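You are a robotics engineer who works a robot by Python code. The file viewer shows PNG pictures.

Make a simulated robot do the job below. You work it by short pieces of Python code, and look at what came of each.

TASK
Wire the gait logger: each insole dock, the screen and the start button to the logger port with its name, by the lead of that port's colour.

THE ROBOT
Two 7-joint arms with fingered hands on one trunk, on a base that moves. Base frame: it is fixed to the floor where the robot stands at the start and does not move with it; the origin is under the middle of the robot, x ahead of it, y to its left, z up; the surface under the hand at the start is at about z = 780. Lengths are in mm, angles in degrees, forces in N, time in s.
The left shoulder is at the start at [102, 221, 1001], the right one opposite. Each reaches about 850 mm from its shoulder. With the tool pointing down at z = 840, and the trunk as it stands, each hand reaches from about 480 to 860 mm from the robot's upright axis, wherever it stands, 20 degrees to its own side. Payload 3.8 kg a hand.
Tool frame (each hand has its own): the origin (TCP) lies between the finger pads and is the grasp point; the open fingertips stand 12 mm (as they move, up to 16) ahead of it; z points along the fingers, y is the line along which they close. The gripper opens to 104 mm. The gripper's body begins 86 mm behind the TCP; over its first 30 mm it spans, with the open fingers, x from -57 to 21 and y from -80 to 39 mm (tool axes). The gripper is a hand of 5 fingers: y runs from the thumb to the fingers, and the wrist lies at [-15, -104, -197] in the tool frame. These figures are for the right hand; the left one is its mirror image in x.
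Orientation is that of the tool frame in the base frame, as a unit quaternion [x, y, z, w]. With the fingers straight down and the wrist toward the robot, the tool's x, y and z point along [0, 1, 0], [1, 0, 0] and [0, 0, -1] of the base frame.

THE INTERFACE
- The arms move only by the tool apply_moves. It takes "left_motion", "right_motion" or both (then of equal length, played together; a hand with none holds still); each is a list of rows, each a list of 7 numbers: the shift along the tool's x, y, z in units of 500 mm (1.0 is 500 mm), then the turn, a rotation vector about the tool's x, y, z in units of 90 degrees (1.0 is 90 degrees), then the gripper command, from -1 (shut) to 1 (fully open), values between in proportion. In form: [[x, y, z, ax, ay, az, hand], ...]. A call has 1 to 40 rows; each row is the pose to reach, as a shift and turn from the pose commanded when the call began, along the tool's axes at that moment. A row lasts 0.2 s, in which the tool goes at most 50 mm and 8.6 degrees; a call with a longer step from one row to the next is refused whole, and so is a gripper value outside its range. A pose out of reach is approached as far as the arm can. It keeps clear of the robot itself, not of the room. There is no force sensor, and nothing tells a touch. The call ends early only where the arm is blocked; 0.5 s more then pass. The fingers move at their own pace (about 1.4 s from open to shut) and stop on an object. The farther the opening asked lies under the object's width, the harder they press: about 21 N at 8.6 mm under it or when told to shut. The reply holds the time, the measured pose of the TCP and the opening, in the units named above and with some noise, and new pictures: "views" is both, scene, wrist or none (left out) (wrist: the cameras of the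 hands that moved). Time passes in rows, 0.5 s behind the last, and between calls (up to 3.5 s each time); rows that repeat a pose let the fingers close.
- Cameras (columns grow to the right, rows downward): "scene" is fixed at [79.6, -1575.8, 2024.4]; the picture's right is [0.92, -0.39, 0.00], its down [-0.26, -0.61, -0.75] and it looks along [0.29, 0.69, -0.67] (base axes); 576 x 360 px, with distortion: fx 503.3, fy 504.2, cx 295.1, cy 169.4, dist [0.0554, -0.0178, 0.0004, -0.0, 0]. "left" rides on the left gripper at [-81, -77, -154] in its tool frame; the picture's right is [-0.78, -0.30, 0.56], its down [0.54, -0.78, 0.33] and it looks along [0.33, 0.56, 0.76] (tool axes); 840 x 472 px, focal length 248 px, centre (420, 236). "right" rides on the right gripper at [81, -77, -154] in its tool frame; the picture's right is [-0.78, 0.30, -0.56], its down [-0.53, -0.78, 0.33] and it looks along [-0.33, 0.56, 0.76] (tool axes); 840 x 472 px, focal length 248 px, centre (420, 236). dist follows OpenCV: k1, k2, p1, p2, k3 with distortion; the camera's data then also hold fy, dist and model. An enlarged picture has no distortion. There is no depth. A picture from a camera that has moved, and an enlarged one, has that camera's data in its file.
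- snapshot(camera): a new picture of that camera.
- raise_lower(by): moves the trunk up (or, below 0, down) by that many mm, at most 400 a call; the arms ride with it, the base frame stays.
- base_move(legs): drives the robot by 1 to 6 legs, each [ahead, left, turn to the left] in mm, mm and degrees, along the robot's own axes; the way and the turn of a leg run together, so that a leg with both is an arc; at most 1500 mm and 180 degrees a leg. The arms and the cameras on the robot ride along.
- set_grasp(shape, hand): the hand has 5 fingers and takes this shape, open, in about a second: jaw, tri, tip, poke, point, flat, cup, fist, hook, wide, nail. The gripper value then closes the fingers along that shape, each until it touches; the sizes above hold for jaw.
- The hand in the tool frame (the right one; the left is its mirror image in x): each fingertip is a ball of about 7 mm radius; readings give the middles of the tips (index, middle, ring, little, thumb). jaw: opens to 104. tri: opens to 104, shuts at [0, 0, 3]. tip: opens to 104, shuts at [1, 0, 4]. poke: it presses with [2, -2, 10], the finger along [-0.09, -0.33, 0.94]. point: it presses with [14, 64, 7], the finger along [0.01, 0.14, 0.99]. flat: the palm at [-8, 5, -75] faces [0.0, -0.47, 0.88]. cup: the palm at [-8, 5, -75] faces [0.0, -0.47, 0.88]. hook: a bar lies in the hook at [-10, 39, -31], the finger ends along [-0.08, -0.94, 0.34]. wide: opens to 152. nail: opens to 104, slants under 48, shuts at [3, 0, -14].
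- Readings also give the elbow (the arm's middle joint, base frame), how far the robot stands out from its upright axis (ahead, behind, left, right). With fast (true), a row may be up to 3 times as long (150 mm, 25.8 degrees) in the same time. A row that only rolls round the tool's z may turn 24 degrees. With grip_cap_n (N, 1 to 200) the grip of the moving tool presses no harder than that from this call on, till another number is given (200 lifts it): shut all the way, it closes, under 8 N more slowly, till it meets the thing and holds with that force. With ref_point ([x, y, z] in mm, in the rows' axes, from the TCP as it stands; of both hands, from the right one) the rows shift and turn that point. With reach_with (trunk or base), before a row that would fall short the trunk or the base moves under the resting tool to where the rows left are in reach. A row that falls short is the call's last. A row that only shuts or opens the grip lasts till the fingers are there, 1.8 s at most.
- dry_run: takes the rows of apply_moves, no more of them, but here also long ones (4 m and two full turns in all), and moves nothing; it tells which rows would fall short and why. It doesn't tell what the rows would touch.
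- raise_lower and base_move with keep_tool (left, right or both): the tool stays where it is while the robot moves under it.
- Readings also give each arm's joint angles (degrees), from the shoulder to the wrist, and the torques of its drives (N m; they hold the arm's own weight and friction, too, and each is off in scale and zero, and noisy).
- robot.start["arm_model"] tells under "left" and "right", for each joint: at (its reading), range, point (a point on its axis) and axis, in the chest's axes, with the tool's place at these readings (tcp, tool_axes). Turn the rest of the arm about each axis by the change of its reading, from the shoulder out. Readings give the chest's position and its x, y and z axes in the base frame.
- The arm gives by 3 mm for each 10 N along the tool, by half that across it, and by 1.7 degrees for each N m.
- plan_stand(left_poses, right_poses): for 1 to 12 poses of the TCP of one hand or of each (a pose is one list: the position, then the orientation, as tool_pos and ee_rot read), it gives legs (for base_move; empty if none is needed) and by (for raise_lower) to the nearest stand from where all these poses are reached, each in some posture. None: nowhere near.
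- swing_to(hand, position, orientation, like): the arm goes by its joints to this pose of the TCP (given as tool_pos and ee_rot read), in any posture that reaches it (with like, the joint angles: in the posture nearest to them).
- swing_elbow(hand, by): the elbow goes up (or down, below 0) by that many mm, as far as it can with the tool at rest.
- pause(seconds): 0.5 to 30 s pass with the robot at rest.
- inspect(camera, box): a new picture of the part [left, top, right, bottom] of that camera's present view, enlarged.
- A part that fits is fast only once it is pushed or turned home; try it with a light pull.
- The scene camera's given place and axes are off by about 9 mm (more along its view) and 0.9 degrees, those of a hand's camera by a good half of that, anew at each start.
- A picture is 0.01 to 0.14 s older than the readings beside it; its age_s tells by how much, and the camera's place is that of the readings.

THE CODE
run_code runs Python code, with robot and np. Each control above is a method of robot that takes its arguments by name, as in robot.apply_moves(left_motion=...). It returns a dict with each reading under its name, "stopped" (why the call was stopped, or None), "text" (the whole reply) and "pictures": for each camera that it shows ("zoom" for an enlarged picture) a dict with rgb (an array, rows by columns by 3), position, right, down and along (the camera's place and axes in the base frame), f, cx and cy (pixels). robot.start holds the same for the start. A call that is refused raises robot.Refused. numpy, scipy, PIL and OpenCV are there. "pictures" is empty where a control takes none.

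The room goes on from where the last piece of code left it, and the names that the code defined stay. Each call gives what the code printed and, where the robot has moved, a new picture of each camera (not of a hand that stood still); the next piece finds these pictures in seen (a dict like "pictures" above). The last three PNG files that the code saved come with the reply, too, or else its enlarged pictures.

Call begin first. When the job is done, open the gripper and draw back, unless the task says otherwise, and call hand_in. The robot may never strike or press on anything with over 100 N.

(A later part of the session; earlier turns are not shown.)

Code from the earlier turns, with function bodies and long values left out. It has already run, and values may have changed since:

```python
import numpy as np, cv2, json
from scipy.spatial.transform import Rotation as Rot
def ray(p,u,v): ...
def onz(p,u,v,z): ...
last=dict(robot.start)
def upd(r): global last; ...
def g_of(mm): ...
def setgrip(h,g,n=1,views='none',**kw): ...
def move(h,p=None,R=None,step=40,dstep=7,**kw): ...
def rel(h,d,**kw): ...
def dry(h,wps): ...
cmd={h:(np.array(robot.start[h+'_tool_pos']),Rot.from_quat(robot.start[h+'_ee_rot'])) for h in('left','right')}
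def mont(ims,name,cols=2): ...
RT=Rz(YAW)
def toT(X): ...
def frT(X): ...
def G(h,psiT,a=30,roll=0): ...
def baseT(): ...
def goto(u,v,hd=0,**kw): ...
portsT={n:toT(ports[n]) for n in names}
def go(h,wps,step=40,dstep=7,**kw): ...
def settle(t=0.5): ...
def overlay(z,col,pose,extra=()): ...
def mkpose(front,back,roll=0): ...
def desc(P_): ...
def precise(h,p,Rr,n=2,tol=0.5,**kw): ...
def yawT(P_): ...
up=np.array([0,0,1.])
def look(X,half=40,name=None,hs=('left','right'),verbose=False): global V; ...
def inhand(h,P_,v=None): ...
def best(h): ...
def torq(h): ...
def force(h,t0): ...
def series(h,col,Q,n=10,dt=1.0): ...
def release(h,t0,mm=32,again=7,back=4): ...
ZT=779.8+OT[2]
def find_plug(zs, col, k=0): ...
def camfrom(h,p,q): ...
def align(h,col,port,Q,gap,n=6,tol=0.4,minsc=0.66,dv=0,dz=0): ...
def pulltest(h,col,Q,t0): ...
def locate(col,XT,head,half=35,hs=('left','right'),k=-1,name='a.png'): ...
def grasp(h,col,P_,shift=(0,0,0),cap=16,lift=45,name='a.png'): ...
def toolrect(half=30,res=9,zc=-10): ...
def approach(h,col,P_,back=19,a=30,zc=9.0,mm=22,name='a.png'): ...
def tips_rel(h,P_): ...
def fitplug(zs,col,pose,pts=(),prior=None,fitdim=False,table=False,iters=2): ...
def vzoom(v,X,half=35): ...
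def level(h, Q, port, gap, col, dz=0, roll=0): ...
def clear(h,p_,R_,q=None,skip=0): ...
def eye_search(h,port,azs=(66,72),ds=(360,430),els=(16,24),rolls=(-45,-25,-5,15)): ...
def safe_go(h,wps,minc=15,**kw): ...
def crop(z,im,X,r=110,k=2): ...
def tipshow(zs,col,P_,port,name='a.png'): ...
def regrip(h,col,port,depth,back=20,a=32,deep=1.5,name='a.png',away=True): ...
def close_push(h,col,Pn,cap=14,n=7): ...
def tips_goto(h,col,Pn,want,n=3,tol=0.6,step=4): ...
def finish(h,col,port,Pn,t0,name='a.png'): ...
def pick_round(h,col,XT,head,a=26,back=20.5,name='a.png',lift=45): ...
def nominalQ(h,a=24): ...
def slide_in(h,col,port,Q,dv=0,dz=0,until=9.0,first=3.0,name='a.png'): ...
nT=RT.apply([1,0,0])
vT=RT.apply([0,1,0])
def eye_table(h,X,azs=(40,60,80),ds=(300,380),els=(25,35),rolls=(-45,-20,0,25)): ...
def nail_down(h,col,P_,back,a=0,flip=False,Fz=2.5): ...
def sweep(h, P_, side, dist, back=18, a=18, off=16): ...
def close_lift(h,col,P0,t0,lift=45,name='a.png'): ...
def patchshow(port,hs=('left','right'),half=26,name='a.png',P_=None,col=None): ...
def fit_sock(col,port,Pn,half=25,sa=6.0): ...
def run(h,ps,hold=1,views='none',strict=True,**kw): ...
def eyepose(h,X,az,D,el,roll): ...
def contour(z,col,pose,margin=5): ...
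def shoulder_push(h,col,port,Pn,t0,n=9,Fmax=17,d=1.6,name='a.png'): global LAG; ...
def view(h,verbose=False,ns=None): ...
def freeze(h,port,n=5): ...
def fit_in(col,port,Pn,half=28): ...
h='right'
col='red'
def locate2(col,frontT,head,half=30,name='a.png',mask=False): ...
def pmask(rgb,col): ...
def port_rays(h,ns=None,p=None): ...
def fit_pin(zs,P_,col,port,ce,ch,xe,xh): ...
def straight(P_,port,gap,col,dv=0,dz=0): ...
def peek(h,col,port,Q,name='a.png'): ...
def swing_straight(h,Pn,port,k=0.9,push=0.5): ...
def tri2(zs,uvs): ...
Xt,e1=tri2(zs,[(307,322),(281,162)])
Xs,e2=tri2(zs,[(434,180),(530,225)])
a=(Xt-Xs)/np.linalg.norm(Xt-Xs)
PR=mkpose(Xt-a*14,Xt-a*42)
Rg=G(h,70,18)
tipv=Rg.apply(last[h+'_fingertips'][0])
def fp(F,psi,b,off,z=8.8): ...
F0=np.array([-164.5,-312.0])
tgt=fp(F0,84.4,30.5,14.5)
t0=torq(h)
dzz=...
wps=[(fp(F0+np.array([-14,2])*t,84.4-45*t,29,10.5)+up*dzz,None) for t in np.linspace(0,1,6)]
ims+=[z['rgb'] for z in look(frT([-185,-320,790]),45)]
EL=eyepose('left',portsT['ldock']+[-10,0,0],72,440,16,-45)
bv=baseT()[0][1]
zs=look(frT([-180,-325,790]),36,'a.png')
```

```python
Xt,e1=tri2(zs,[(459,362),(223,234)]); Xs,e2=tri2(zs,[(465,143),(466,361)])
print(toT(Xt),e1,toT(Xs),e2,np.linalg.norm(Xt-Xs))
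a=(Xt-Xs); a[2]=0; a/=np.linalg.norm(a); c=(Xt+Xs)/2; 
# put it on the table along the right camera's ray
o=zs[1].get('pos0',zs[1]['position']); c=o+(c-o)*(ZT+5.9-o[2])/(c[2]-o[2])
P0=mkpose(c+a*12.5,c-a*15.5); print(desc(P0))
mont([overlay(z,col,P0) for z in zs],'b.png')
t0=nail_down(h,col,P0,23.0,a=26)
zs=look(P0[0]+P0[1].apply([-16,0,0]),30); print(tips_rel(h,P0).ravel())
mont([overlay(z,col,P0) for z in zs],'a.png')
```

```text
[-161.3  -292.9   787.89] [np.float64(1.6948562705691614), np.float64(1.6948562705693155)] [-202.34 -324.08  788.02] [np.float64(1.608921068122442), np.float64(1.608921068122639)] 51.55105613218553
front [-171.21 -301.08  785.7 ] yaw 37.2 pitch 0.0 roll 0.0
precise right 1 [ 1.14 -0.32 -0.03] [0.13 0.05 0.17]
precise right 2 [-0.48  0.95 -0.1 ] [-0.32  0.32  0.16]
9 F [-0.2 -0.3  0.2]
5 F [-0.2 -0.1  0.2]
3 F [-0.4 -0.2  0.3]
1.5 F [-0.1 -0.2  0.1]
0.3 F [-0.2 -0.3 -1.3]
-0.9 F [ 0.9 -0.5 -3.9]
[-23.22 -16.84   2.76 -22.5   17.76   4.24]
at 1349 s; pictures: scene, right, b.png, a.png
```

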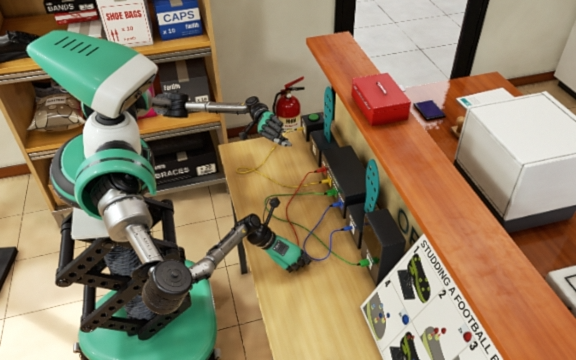

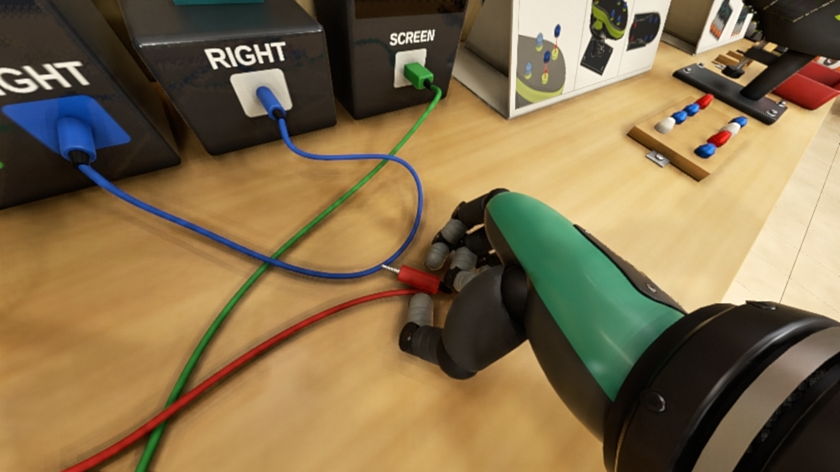

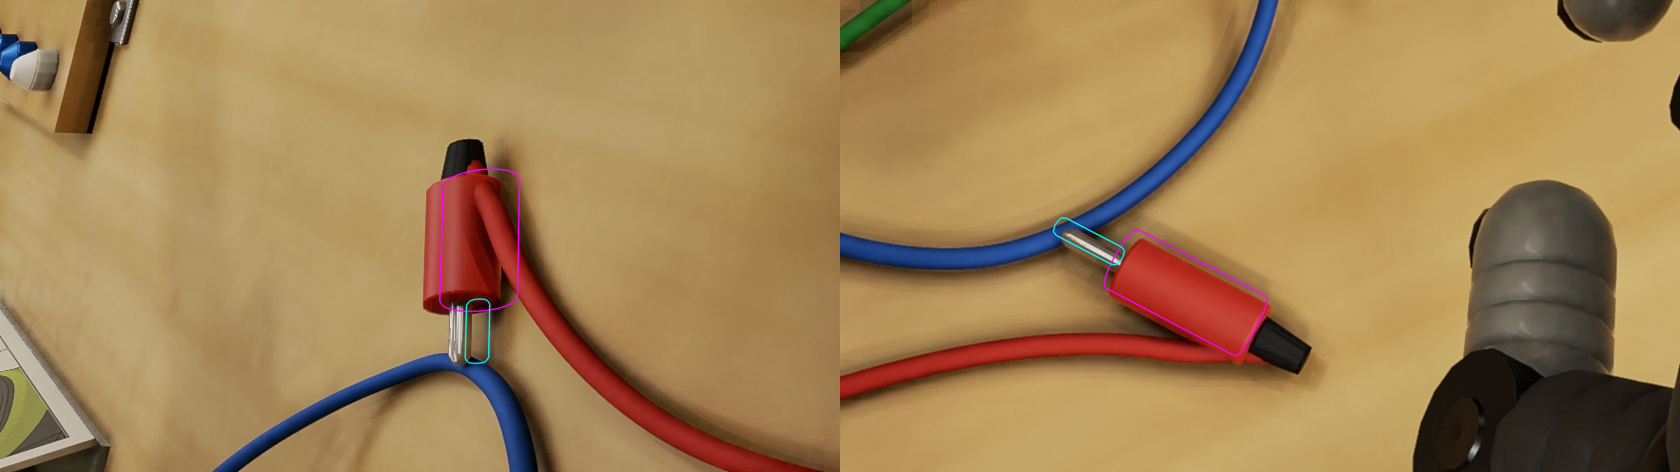

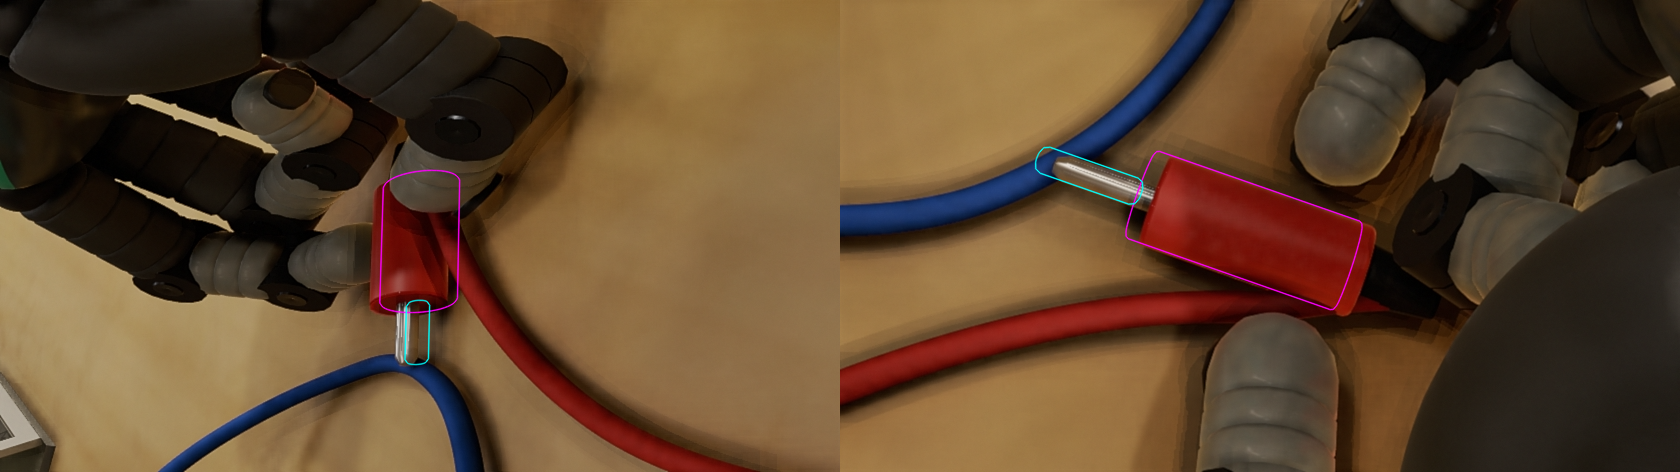

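```python
ax=P0[1].apply([1,0,0]); P0=(P0[0]-ax*2.0,P0[1])
rel(h,up*1.2,step=1.2); rel(h,-ax*3.0,step=1.5); rel(h,-up*0.8,step=1); settle(); print(force(h,t0))
r=setgrip(h,-1,n=3,grip_cap_n=5); settle(); print('opening',r[h+'_opening'],last[h+'_opening'],force(h,t0))
zs=look(P0[0]+P0[1].apply([-16,0,0]),30); print(tips_rel(h,P0).ravel())
mont(zs,'a.png')
```

```text
[ 0.3 -0.4 -2.9]
opening 11.5 11.6 [ 0.6 -0.2 -3. ]
[-23.34 -12.84   4.71 -23.83  11.56   5.76]
at 1353 s; pictures: scene, right, a.png
```

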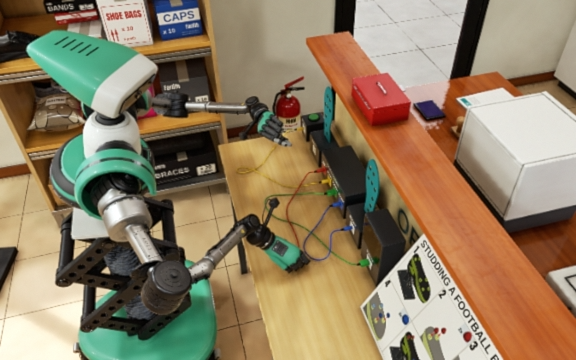

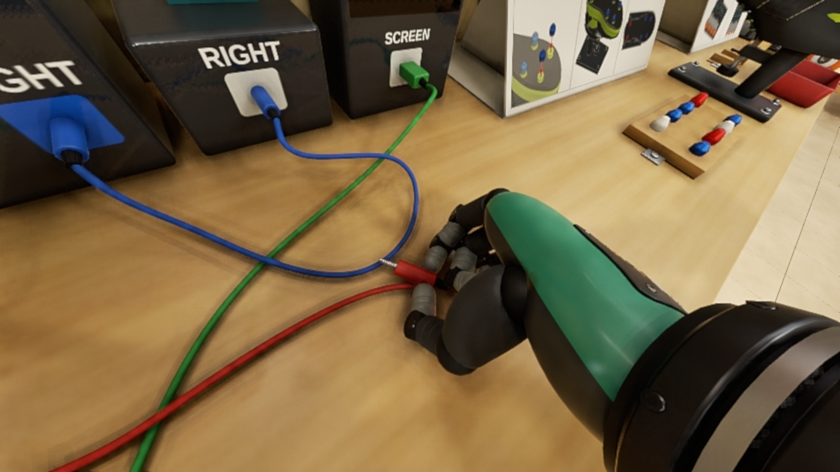

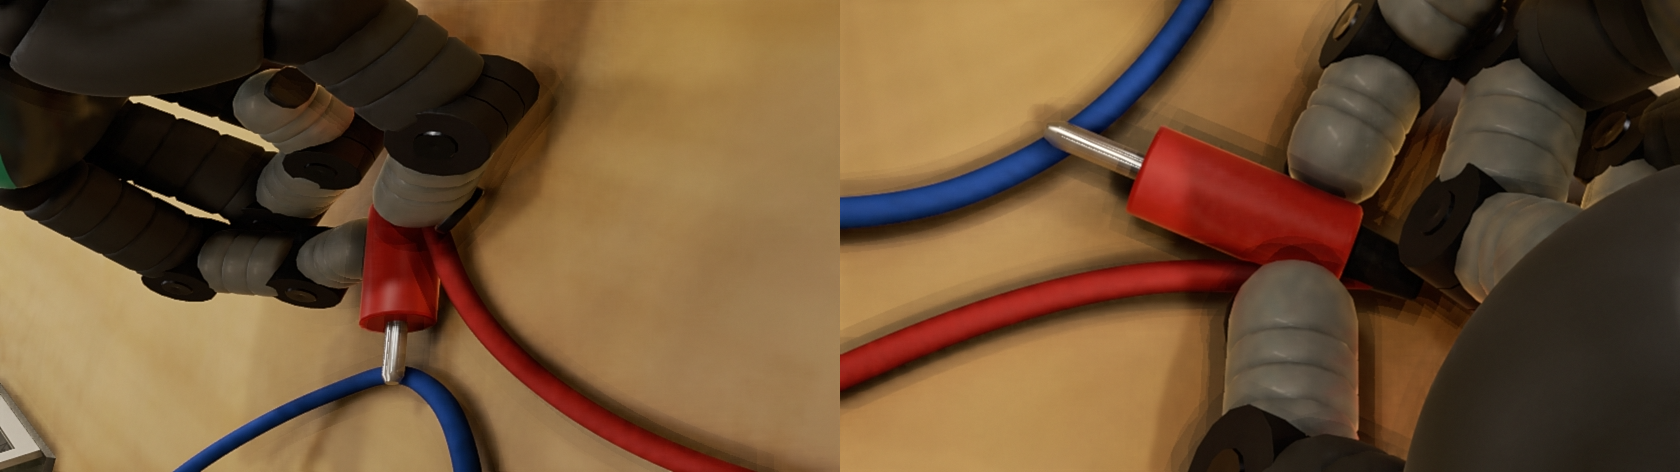

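```python
rel(h,up*10,step=4); settle(); print(last[h+'_opening'])
ims=[z['rgb'] for z in look(P0[0]+P0[1].apply([-16,0,0])+up*8,34)]
if last[h+'_opening']>3:
    rel(h,up*18,step=5); settle(); print(last[h+'_opening'])
    ims+=[z['rgb'] for z in look(P0[0]+P0[1].apply([-16,0,0])+up*22,40)]
mont(ims,'a.png')
```

```text
11.3
11.3
at 1356 s; pictures: scene, right, a.png
```

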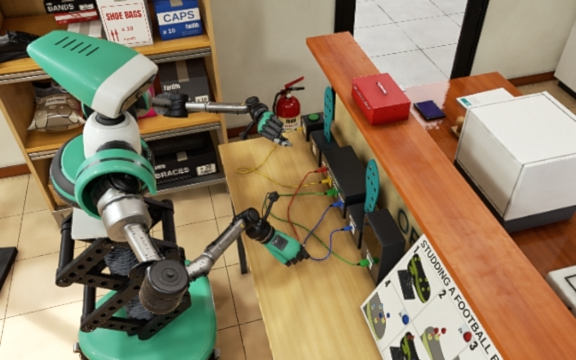

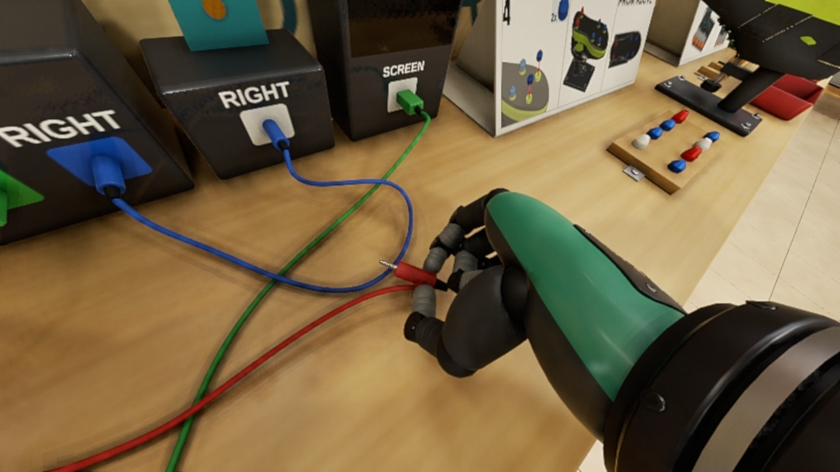

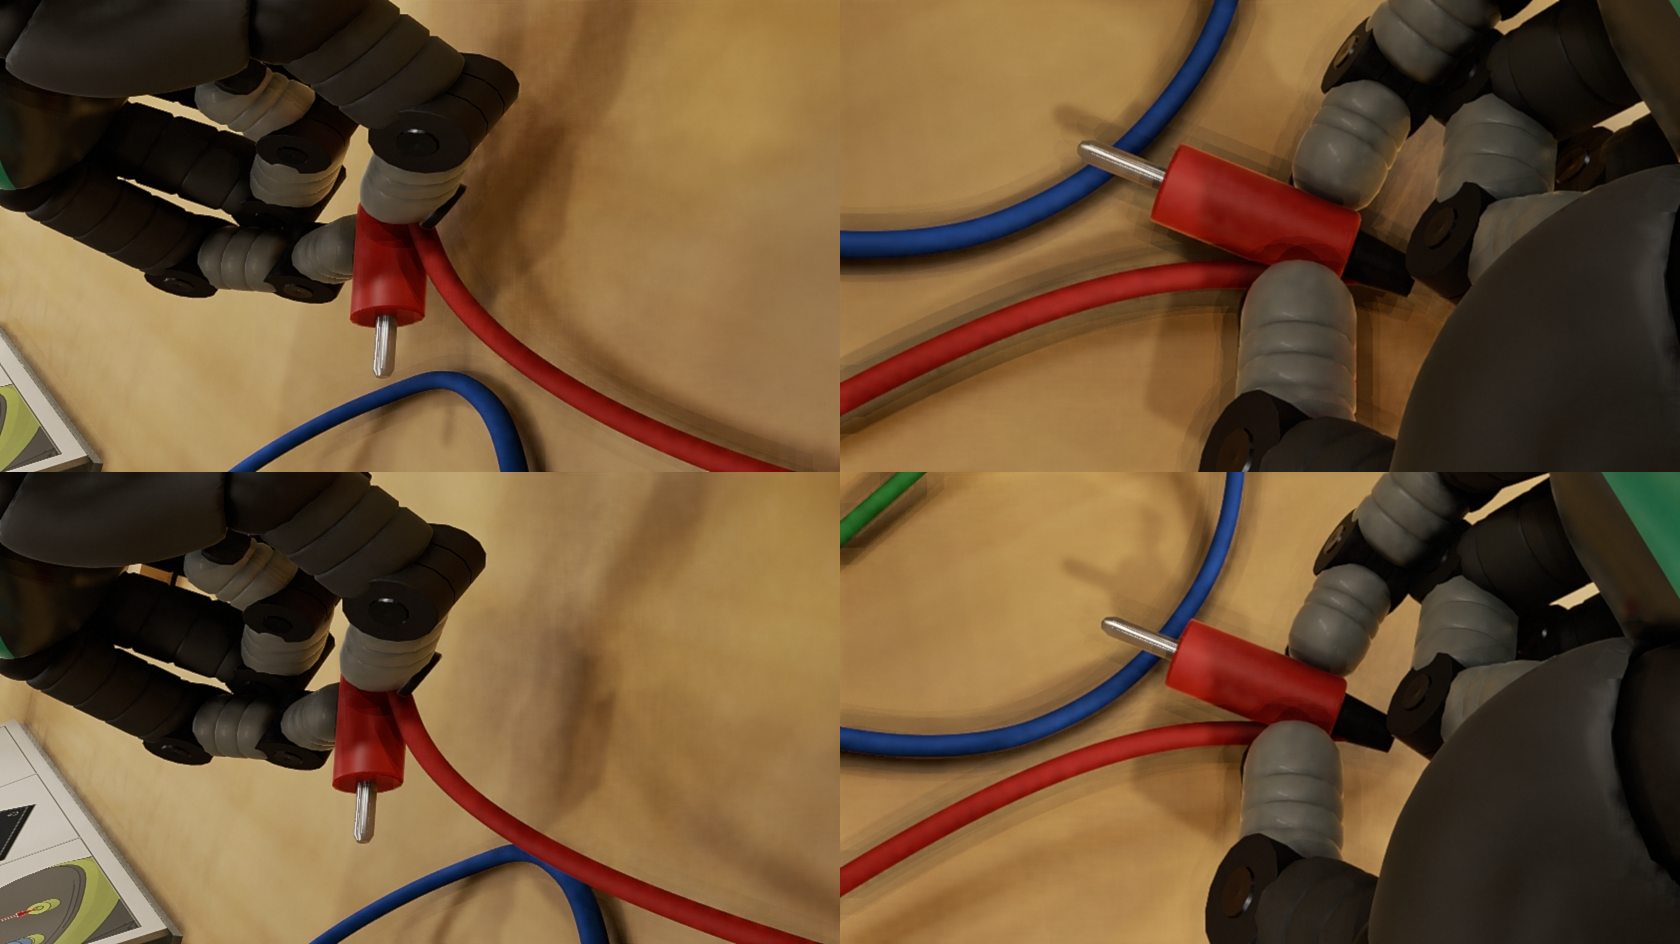

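```python
zs=look(P0[0]+P0[1].apply([-16,0,0])+up*22,40)
Xt,e1=tri2(zs,[(366,368),(264,152)]); Xb,e2=tri2(zs,[(368,308),(334,174)])
print(toT(Xt),e1,toT(Xb),e2)
a=(Xt-Xb)/np.linalg.norm(Xt-Xb); Pa=mkpose(Xt-a*14,Xt-a*42); print(desc(Pa))
mont([overlay(z,col,Pa) for z in zs],'a.png')
Q=inhand(h,Pa); print(Q[0],Q[1].apply([1,0,0]),nominalQ(h))
tipQ=Q[0]+Q[1].apply([14,0,0])
for hd in (45,60,75):
  Rg=G(h,hd,-44); p_=frT([-228,-228,ZT+2])-Rg.apply(tipQ)
  print(hd,RT.inv().apply(Rg.apply(Q[1].apply([1,0,0]))),dry(h,[(frT([-215,-290,850]),G(h,hd,10)),(p_+up*20,Rg),(p_,Rg)])[:300])
```

```text
[-159.8  -296.05  814.27] [np.float64(1.1155962235377221), np.float64(1.1155962235376635)] [-170.62 -303.41  815.2 ] [np.float64(0.2523350800863787), np.float64(0.2523350800862206)]
front [-171.34 -303.9   815.27] yaw 34.2 pitch -4.1 roll 0.0
[23.86  2.16 -2.05] [0.87 0.05 0.5 ] (array([18.03, -0.5 , -2.46]), Rotation.from_matrix(array([[ 0.91,  0.  ,  0.41],
                            [ 0.  , -1.  ,  0.  ],
                            [ 0.41,  0.  , -0.91]])))
45 [ 0.23  0.16 -0.96] every row is in reach
right fingertips at the last pose, as now bent (base frame): [[439.0, -583.0, 815.0], [443.0, -559.0, 852.0], [437.0, -561.0, 869.0], [434.0, -562.0, 881.0], [424.0, -563.0, 816.0]]
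60 [ 0.18  0.21 -0.96] every row is in reach
right fingertips at the last pose, as now bent (base frame): [[443.0, -583.0, 816.0], [441.0, -558.0, 852.0], [435.0, -562.0, 869.0], [432.0, -564.0, 881.0], [423.0, -567.0, 816.0]]
75 [ 0.12  0.25 -0.96] every row is in reach
right fingertips at the last pose, as now bent (base frame): [[446.0, -582.0, 816.0], [438.0, -559.0, 852.0], [434.0, -564.0, 869.0], [431.0, -567.0, 881.0], [424.0, -572.0, 816.0]]
at 1356 s; pictures: scene, a.png
```

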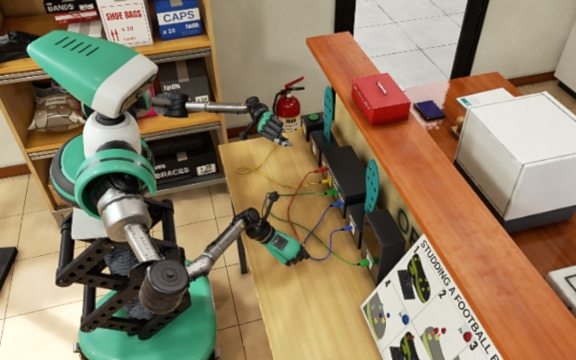

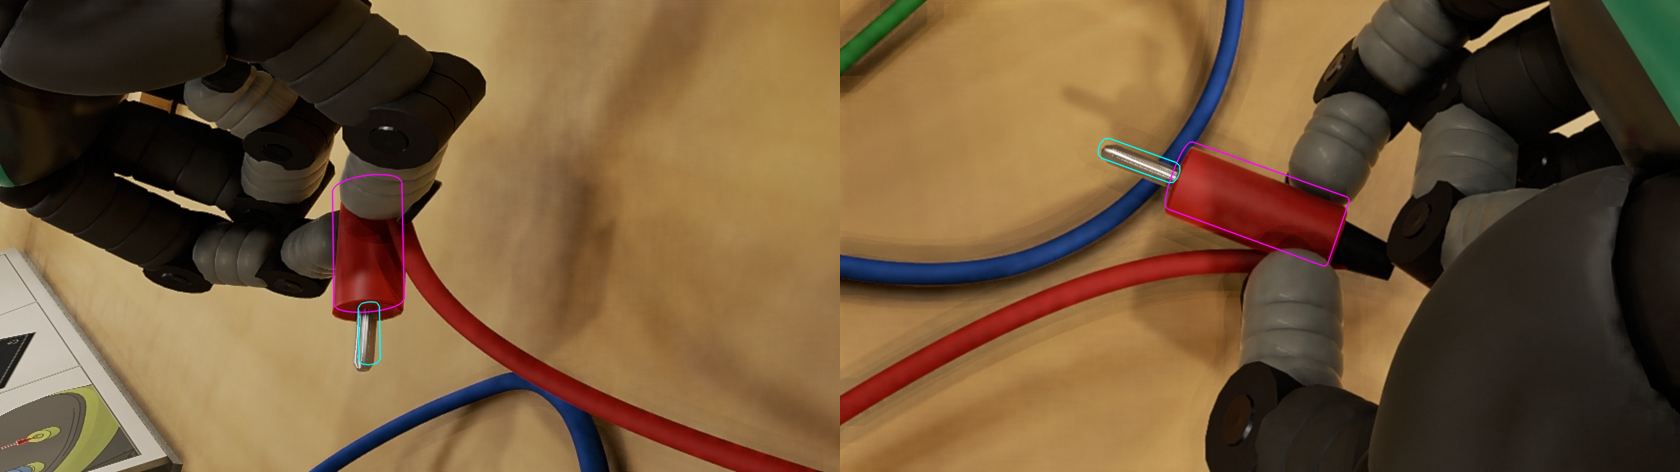

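```python
safe_go('left',[(frT([-150,130,1013]),None)],step=30)
Rg=G(h,50,-42); p_=frT([-228,-228,ZT+2])-Rg.apply(tipQ)
go(h,[(frT([-215,-290,850]),G(h,45,10)),(p_+up*22,Rg)],step=12,dstep=5); settle(); print(last[h+'_opening'])
go(h,[(p_+up*6,Rg)],step=5); settle()
zs=look(frT([-232,-232,805]),45,'a.png')
```

```text
path clearance 122
11.3
at 1363 s; pictures: scene, right, left, a.png
```

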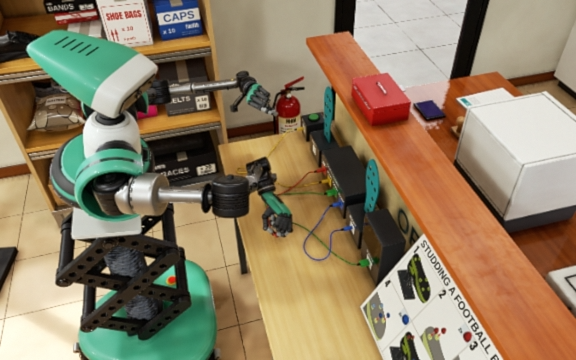

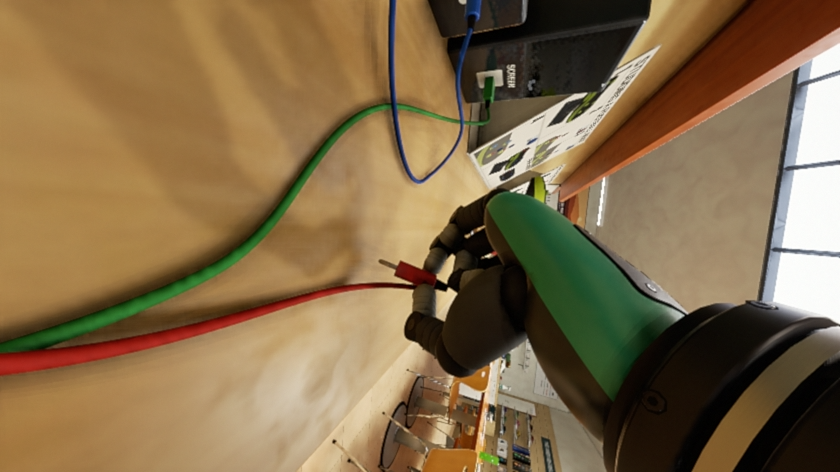

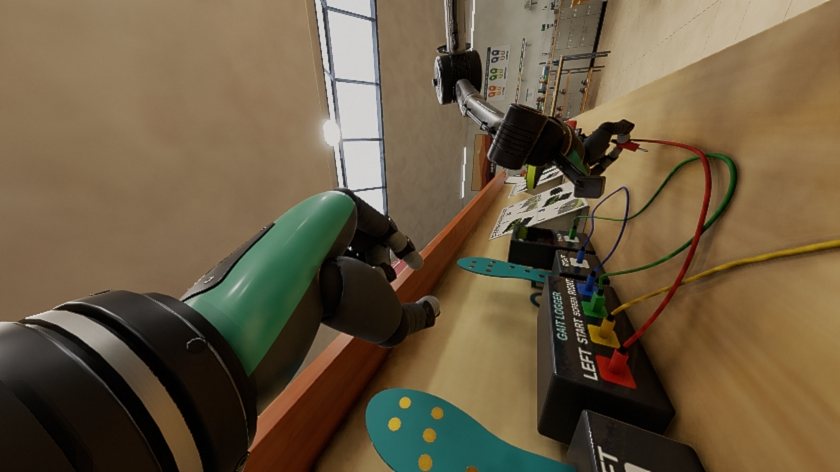

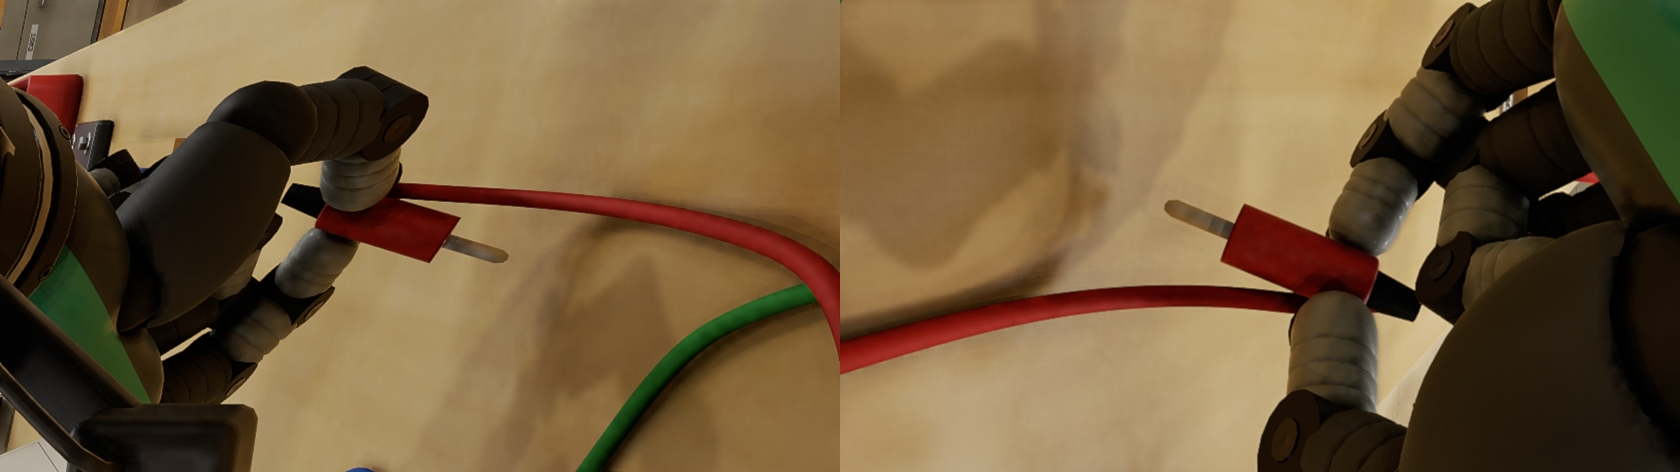

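```python
t0=torq(h); go(h,[(p_-up*0.5,Rg)],step=2); settle(); print(force(h,t0))
setgrip(h,g_of(24),n=3); settle(1.0)
zs=look(frT([-240,-240,795]),55,'a.png')
```

```text
[ 0.  -0.1 -0.1]
at 1367 s; pictures: scene, right, a.png
```

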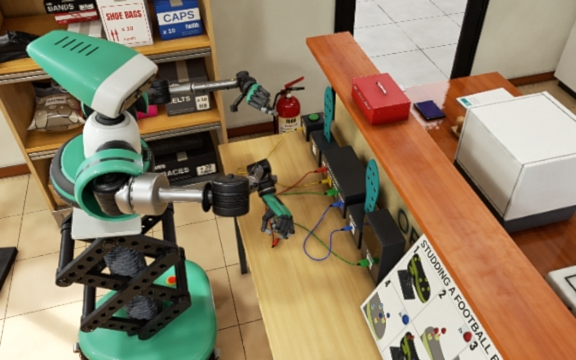

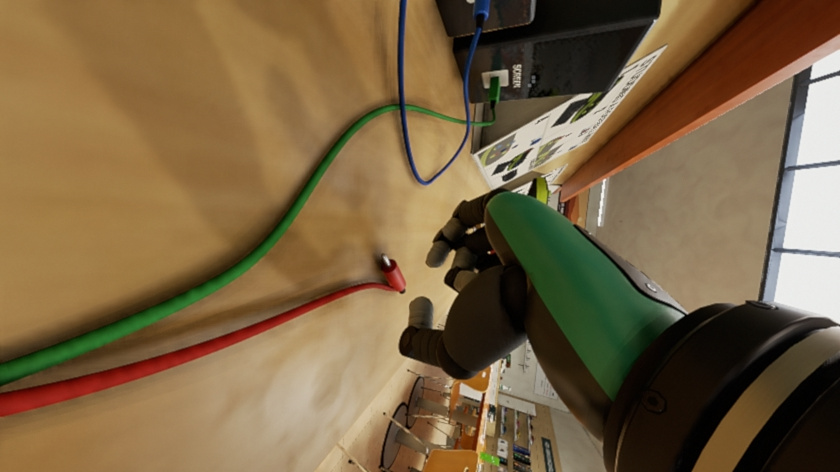

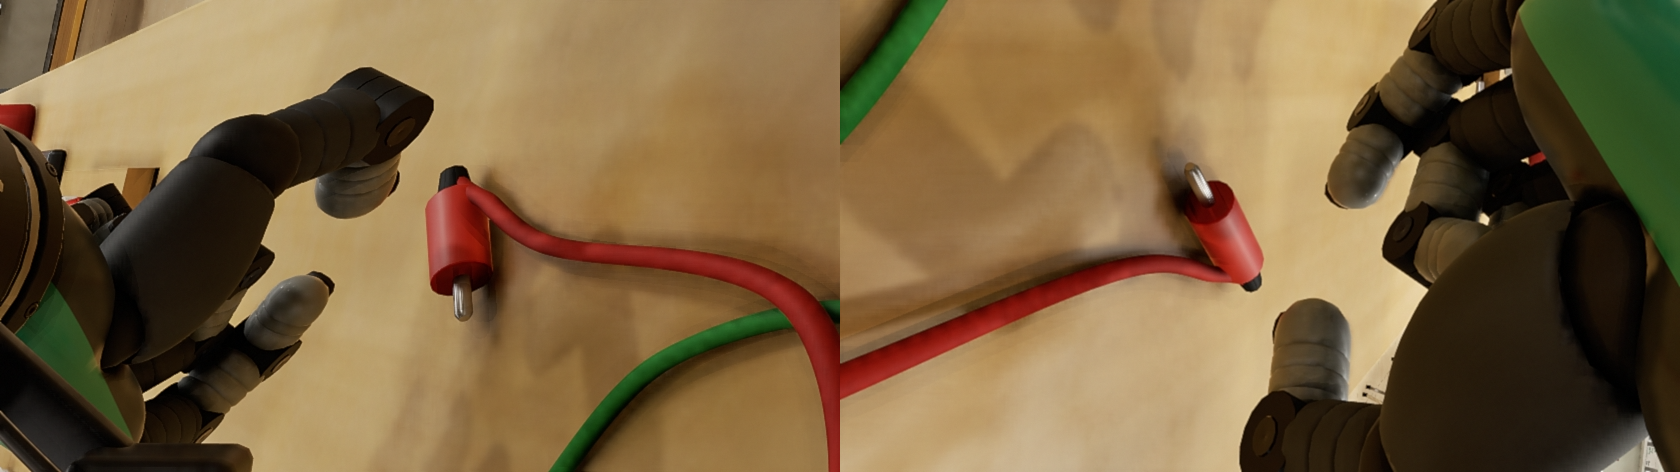

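```python
go(h,[(cmd[h][0]+up*50,None),(frT([-275,-290,880]),G(h,50,26))],step=20,dstep=6); settle()
safe_go('left',[(frT([-170,-20,985]),None)],step=30)
zs=look(frT([-245,-240,786]),36,'a.png')
zs2=look(frT([-252,-248,786]),18,'b.png')
```

```text
right hand would fall short: row 2 (row 2: joint 4 at its end (1 is at the shoulder); short by 6.0 mm and 6.0 degrees; the last pose is in reach with the trunk moved by 50.0 mm; with reach_with the robot looks for a place from which the rows are in reach)
right fingertips at the last pose, as now bent (base frame): [[396.0, -641.0, 892.0], [363.0, -640.0, 917.0], [347.0, -651.0, 917.0], [336.0, -659.0, 918.0], [369.0, -613.0, 893.0]]
Traceback (most recent call last):
  File "code194", line 1, in <module>
    go(h,[(cmd[h][0]+up*50,None),(frT([-275,-290,880]),G(h,50,26))],step=20,dstep=6); settle()
    ~~^^^^^^^^^^^^^^^^^^^^^^^^^^^^^^^^^^^^^^^^^^^^^^^^^^^^^^^^^^^^^^^^^^^^^^^^^^^^^^
  File "code19", line 5, in go
    print(t); raise Stop()
              ^^^^^^^^^^^^
Stop
at 1367 s; pictures: scene
```

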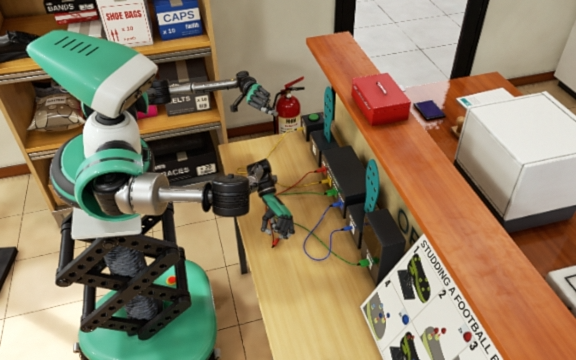

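```python
go(h,[(cmd[h][0]+up*60,None)],step=20)
goto(-770,-20,keep_tool='both')
go(h,[(frT([-275,-285,880]),G(h,50,26))],step=20,dstep=6); settle()
safe_go('left',[(frT([-170,-20,985]),None)],step=30)
zs=look(frT([-245,-240,786]),36,'a.png')
zs2=look(frT([-252,-248,786]),18,'b.png')
```

```text
base None (array([-771.36,  -18.28]), np.float64(-1.003927760672613))
path clearance 94
at 1376 s; pictures: scene, right, left, a.png, b.png
```

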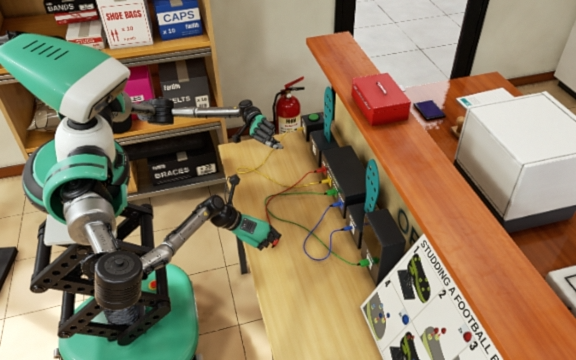

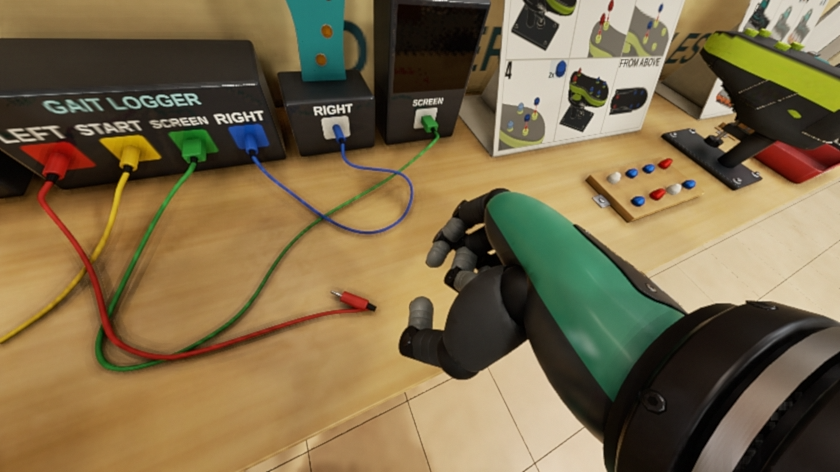

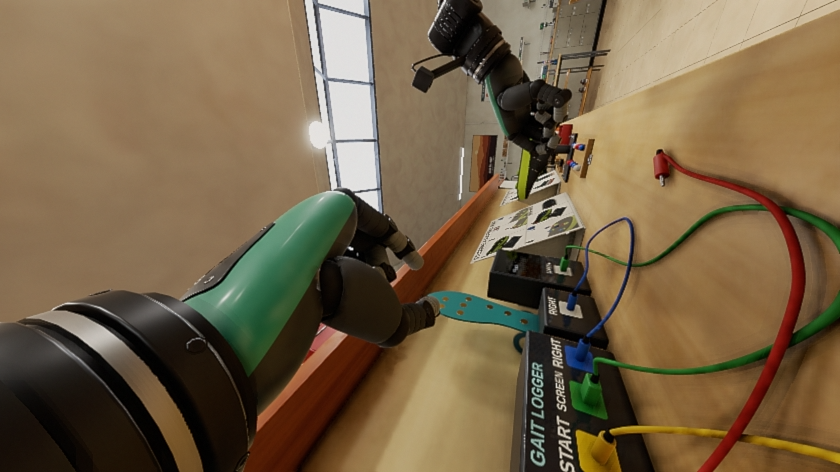

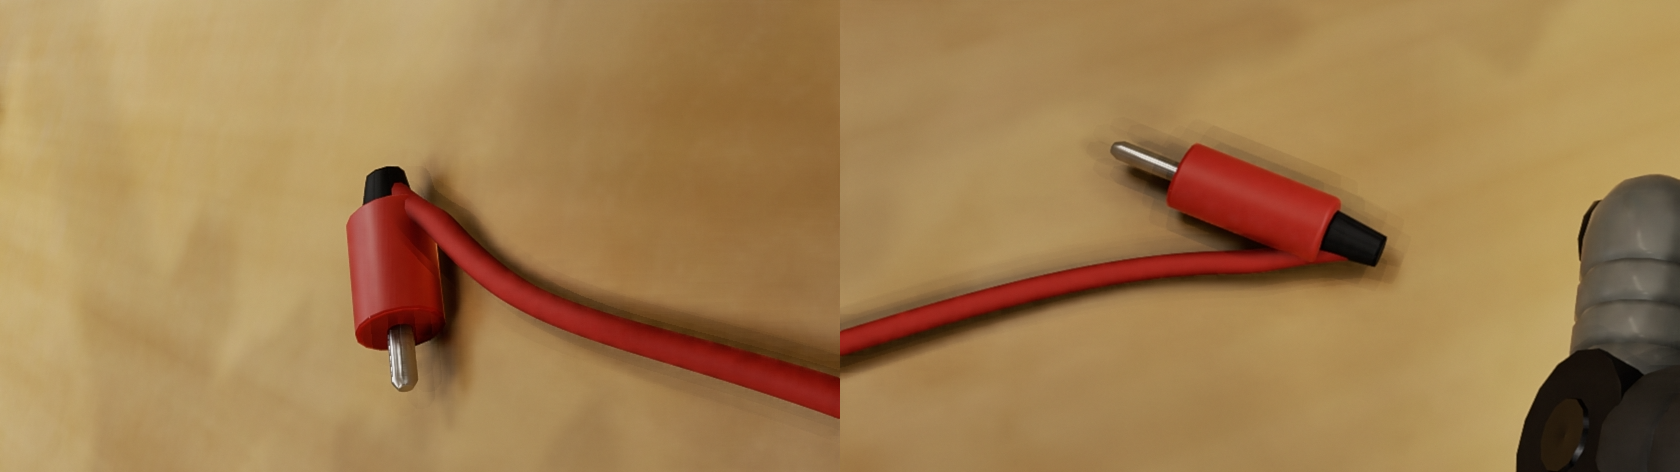

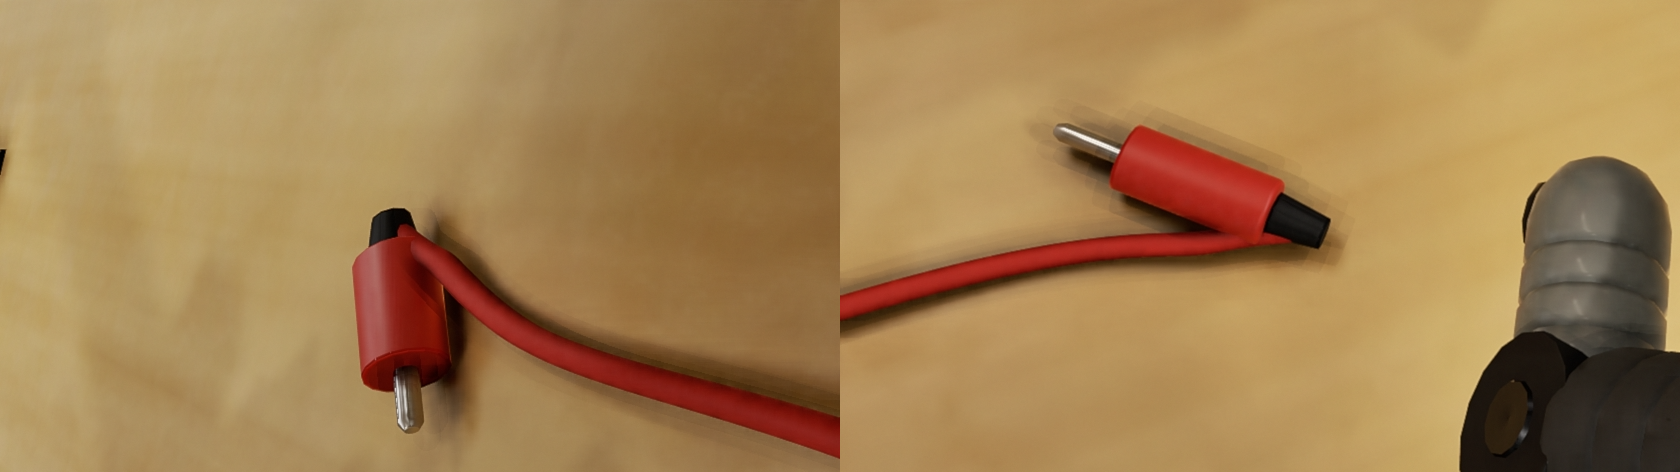

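```python
def plug_from(zs,tipuv,enduv):
    z=dict(zs[1],position=zs[1].get('pos0',zs[1]['position']))
    Xt=onz(z,*tipuv,ZT+5.9); Xs=onz(z,*enduv,ZT+5.9); a=(Xt-Xs)/np.linalg.norm(Xt-Xs); c=(Xt+Xs)/2
    P_=mkpose(c+a*12,c-a*16); print(desc(P_),np.linalg.norm(Xt-Xs)); return P_
PR=plug_from(zs2,(213,128),(484,233))
def turn_plug(h,PR,dpsi,side=+1,piv=24,back=-3,hd=None,off0=13,off=8.5):
    psi=yawT(PR); C=toT(PR[0]+PR[1].apply([-piv,0,0]))[:2]; Rg=G(h,hd,18); tipv=Rg.apply(last[h+'_fingertips'][0])
    def fp(ps,o):
        p=np.radians(ps); d=np.array([np.cos(p),np.sin(p)]); l=np.array([-np.sin(p),np.cos(p)])
        return frT(np.r_[C+(piv-back)*d+side*o*l,ZT+9.6])-tipv
    tgt=fp(psi,off0)
    precise(h,tgt+up*25,Rg,n=1,step=20); cmd[h]=best(h); move(h,tgt+up*16,Rg,step=3); settle(); t0=torq(h); dzz=0
    for dz in (8,3,0):
        move(h,tgt+up*dz,Rg,step=3); settle(); F=force(h,t0); print(dz,F)
        if F[2]<-1.5: dzz=dz+1; break
    go(h,[(fp(psi+dpsi*t,off)+up*dzz,None) for t in np.linspace(0,1,int(abs(dpsi)/10)+1)],step=4); settle(); print(force(h,t0))
    return fp,dzz,C
upd(robot.set_grasp(shape='poke',hand=h))
fp_,dzz,C=turn_plug(h,PR,-55,hd=55)
zs=look(frT(np.r_[C,786]),45,'a.png')
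```

```text
front [-229.52 -230.4   785.7 ] yaw 48.2 pitch 0.0 roll 0.0 52.08260203547265
precise right 1 [ 0.35 -0.39 -0.86] [-0.03 -0.07  0.08]
8 [-0.2  0.   0.1]
3 [-0.3  0.   0.4]
0 [ 0.1  0.3 -2.3]
[0.  0.2 0.1]
at 1390 s; pictures: scene, right, a.png
```

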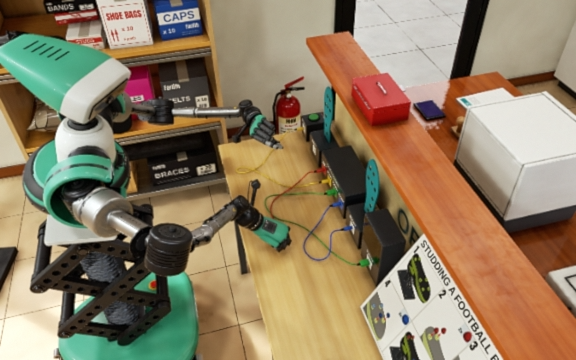

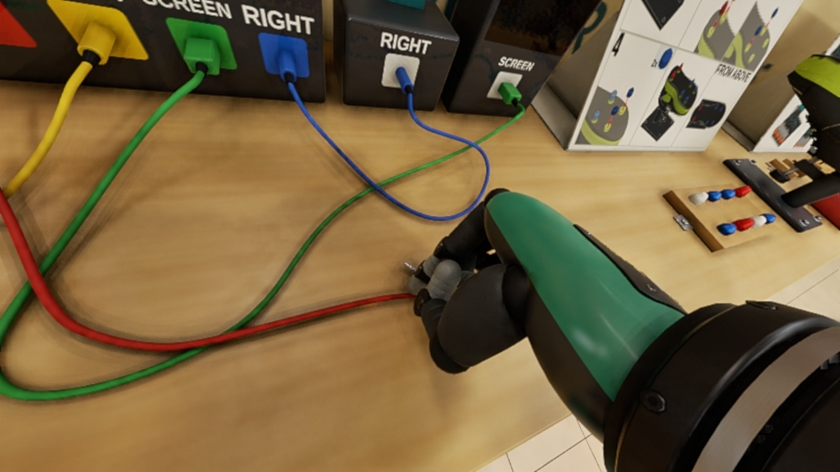

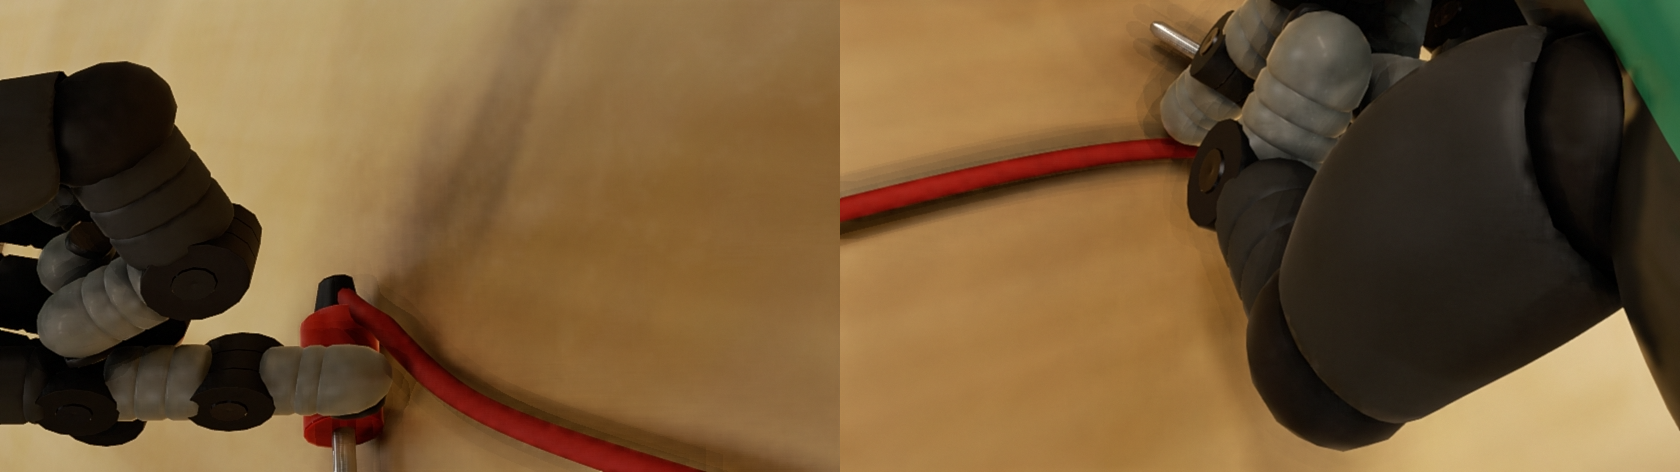

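```python
rel(h,RT.apply([-2,2,0]),step=3); rel(h,up*110,step=15)
upd(robot.set_grasp(shape='tip',hand='right')); setgrip('right',g_of(25),n=1)
goto(-770,-480)
for k in('left','right'): print(k,toT(cmd[k][0]),last[k+'_joint angles'])
h='left'
wl=[(frT([-200,-330,990]),Rot.concatenate([cmd['left'][1],G(h,-30,20)]).mean()),(frT([-255,-235,900]),G(h,-30,20))]
safe_go(h,wl,step=30,dstep=6)
ER=eyepose('right',[-240,-255,790],75,380,35,25); print(toT(ER[0]))
safe_go('right',[ER],step=30,dstep=6); settle()
print(dry(h,[(frT([-240,-255,800]),G(h,-12,15)),(frT([-245,-270,800]),G(h,-60,15)),(frT([-250,-280,800]),G(h,-110,15))])[:300])
zs=look(frT([-235,-255,786]),36,'a.png')
```

```text
base None (array([-764.68, -480.67]), np.float64(0.19607223932738727))
left [-165.71 -467.36  986.18] [52.3, 33.2, -40.0, 83.9, -39.7, 50.0, 47.5]
right [-216.23 -690.31  904.48] [119.4, 61.2, -117.4, 120.0, 51.5, -65.9, 110.8]
path clearance 89
[-178.37 -480.1   916.41]
path clearance 82
every row is in reach
left fingertips at the last pose, as now bent (base frame): [[427.0, -627.0, 795.0], [417.0, -596.0, 843.0], [422.0, -580.0, 845.0], [427.0, -567.0, 849.0], [392.0, -608.0, 796.0]]
at 1409 s; pictures: scene, right, left, a.png
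```

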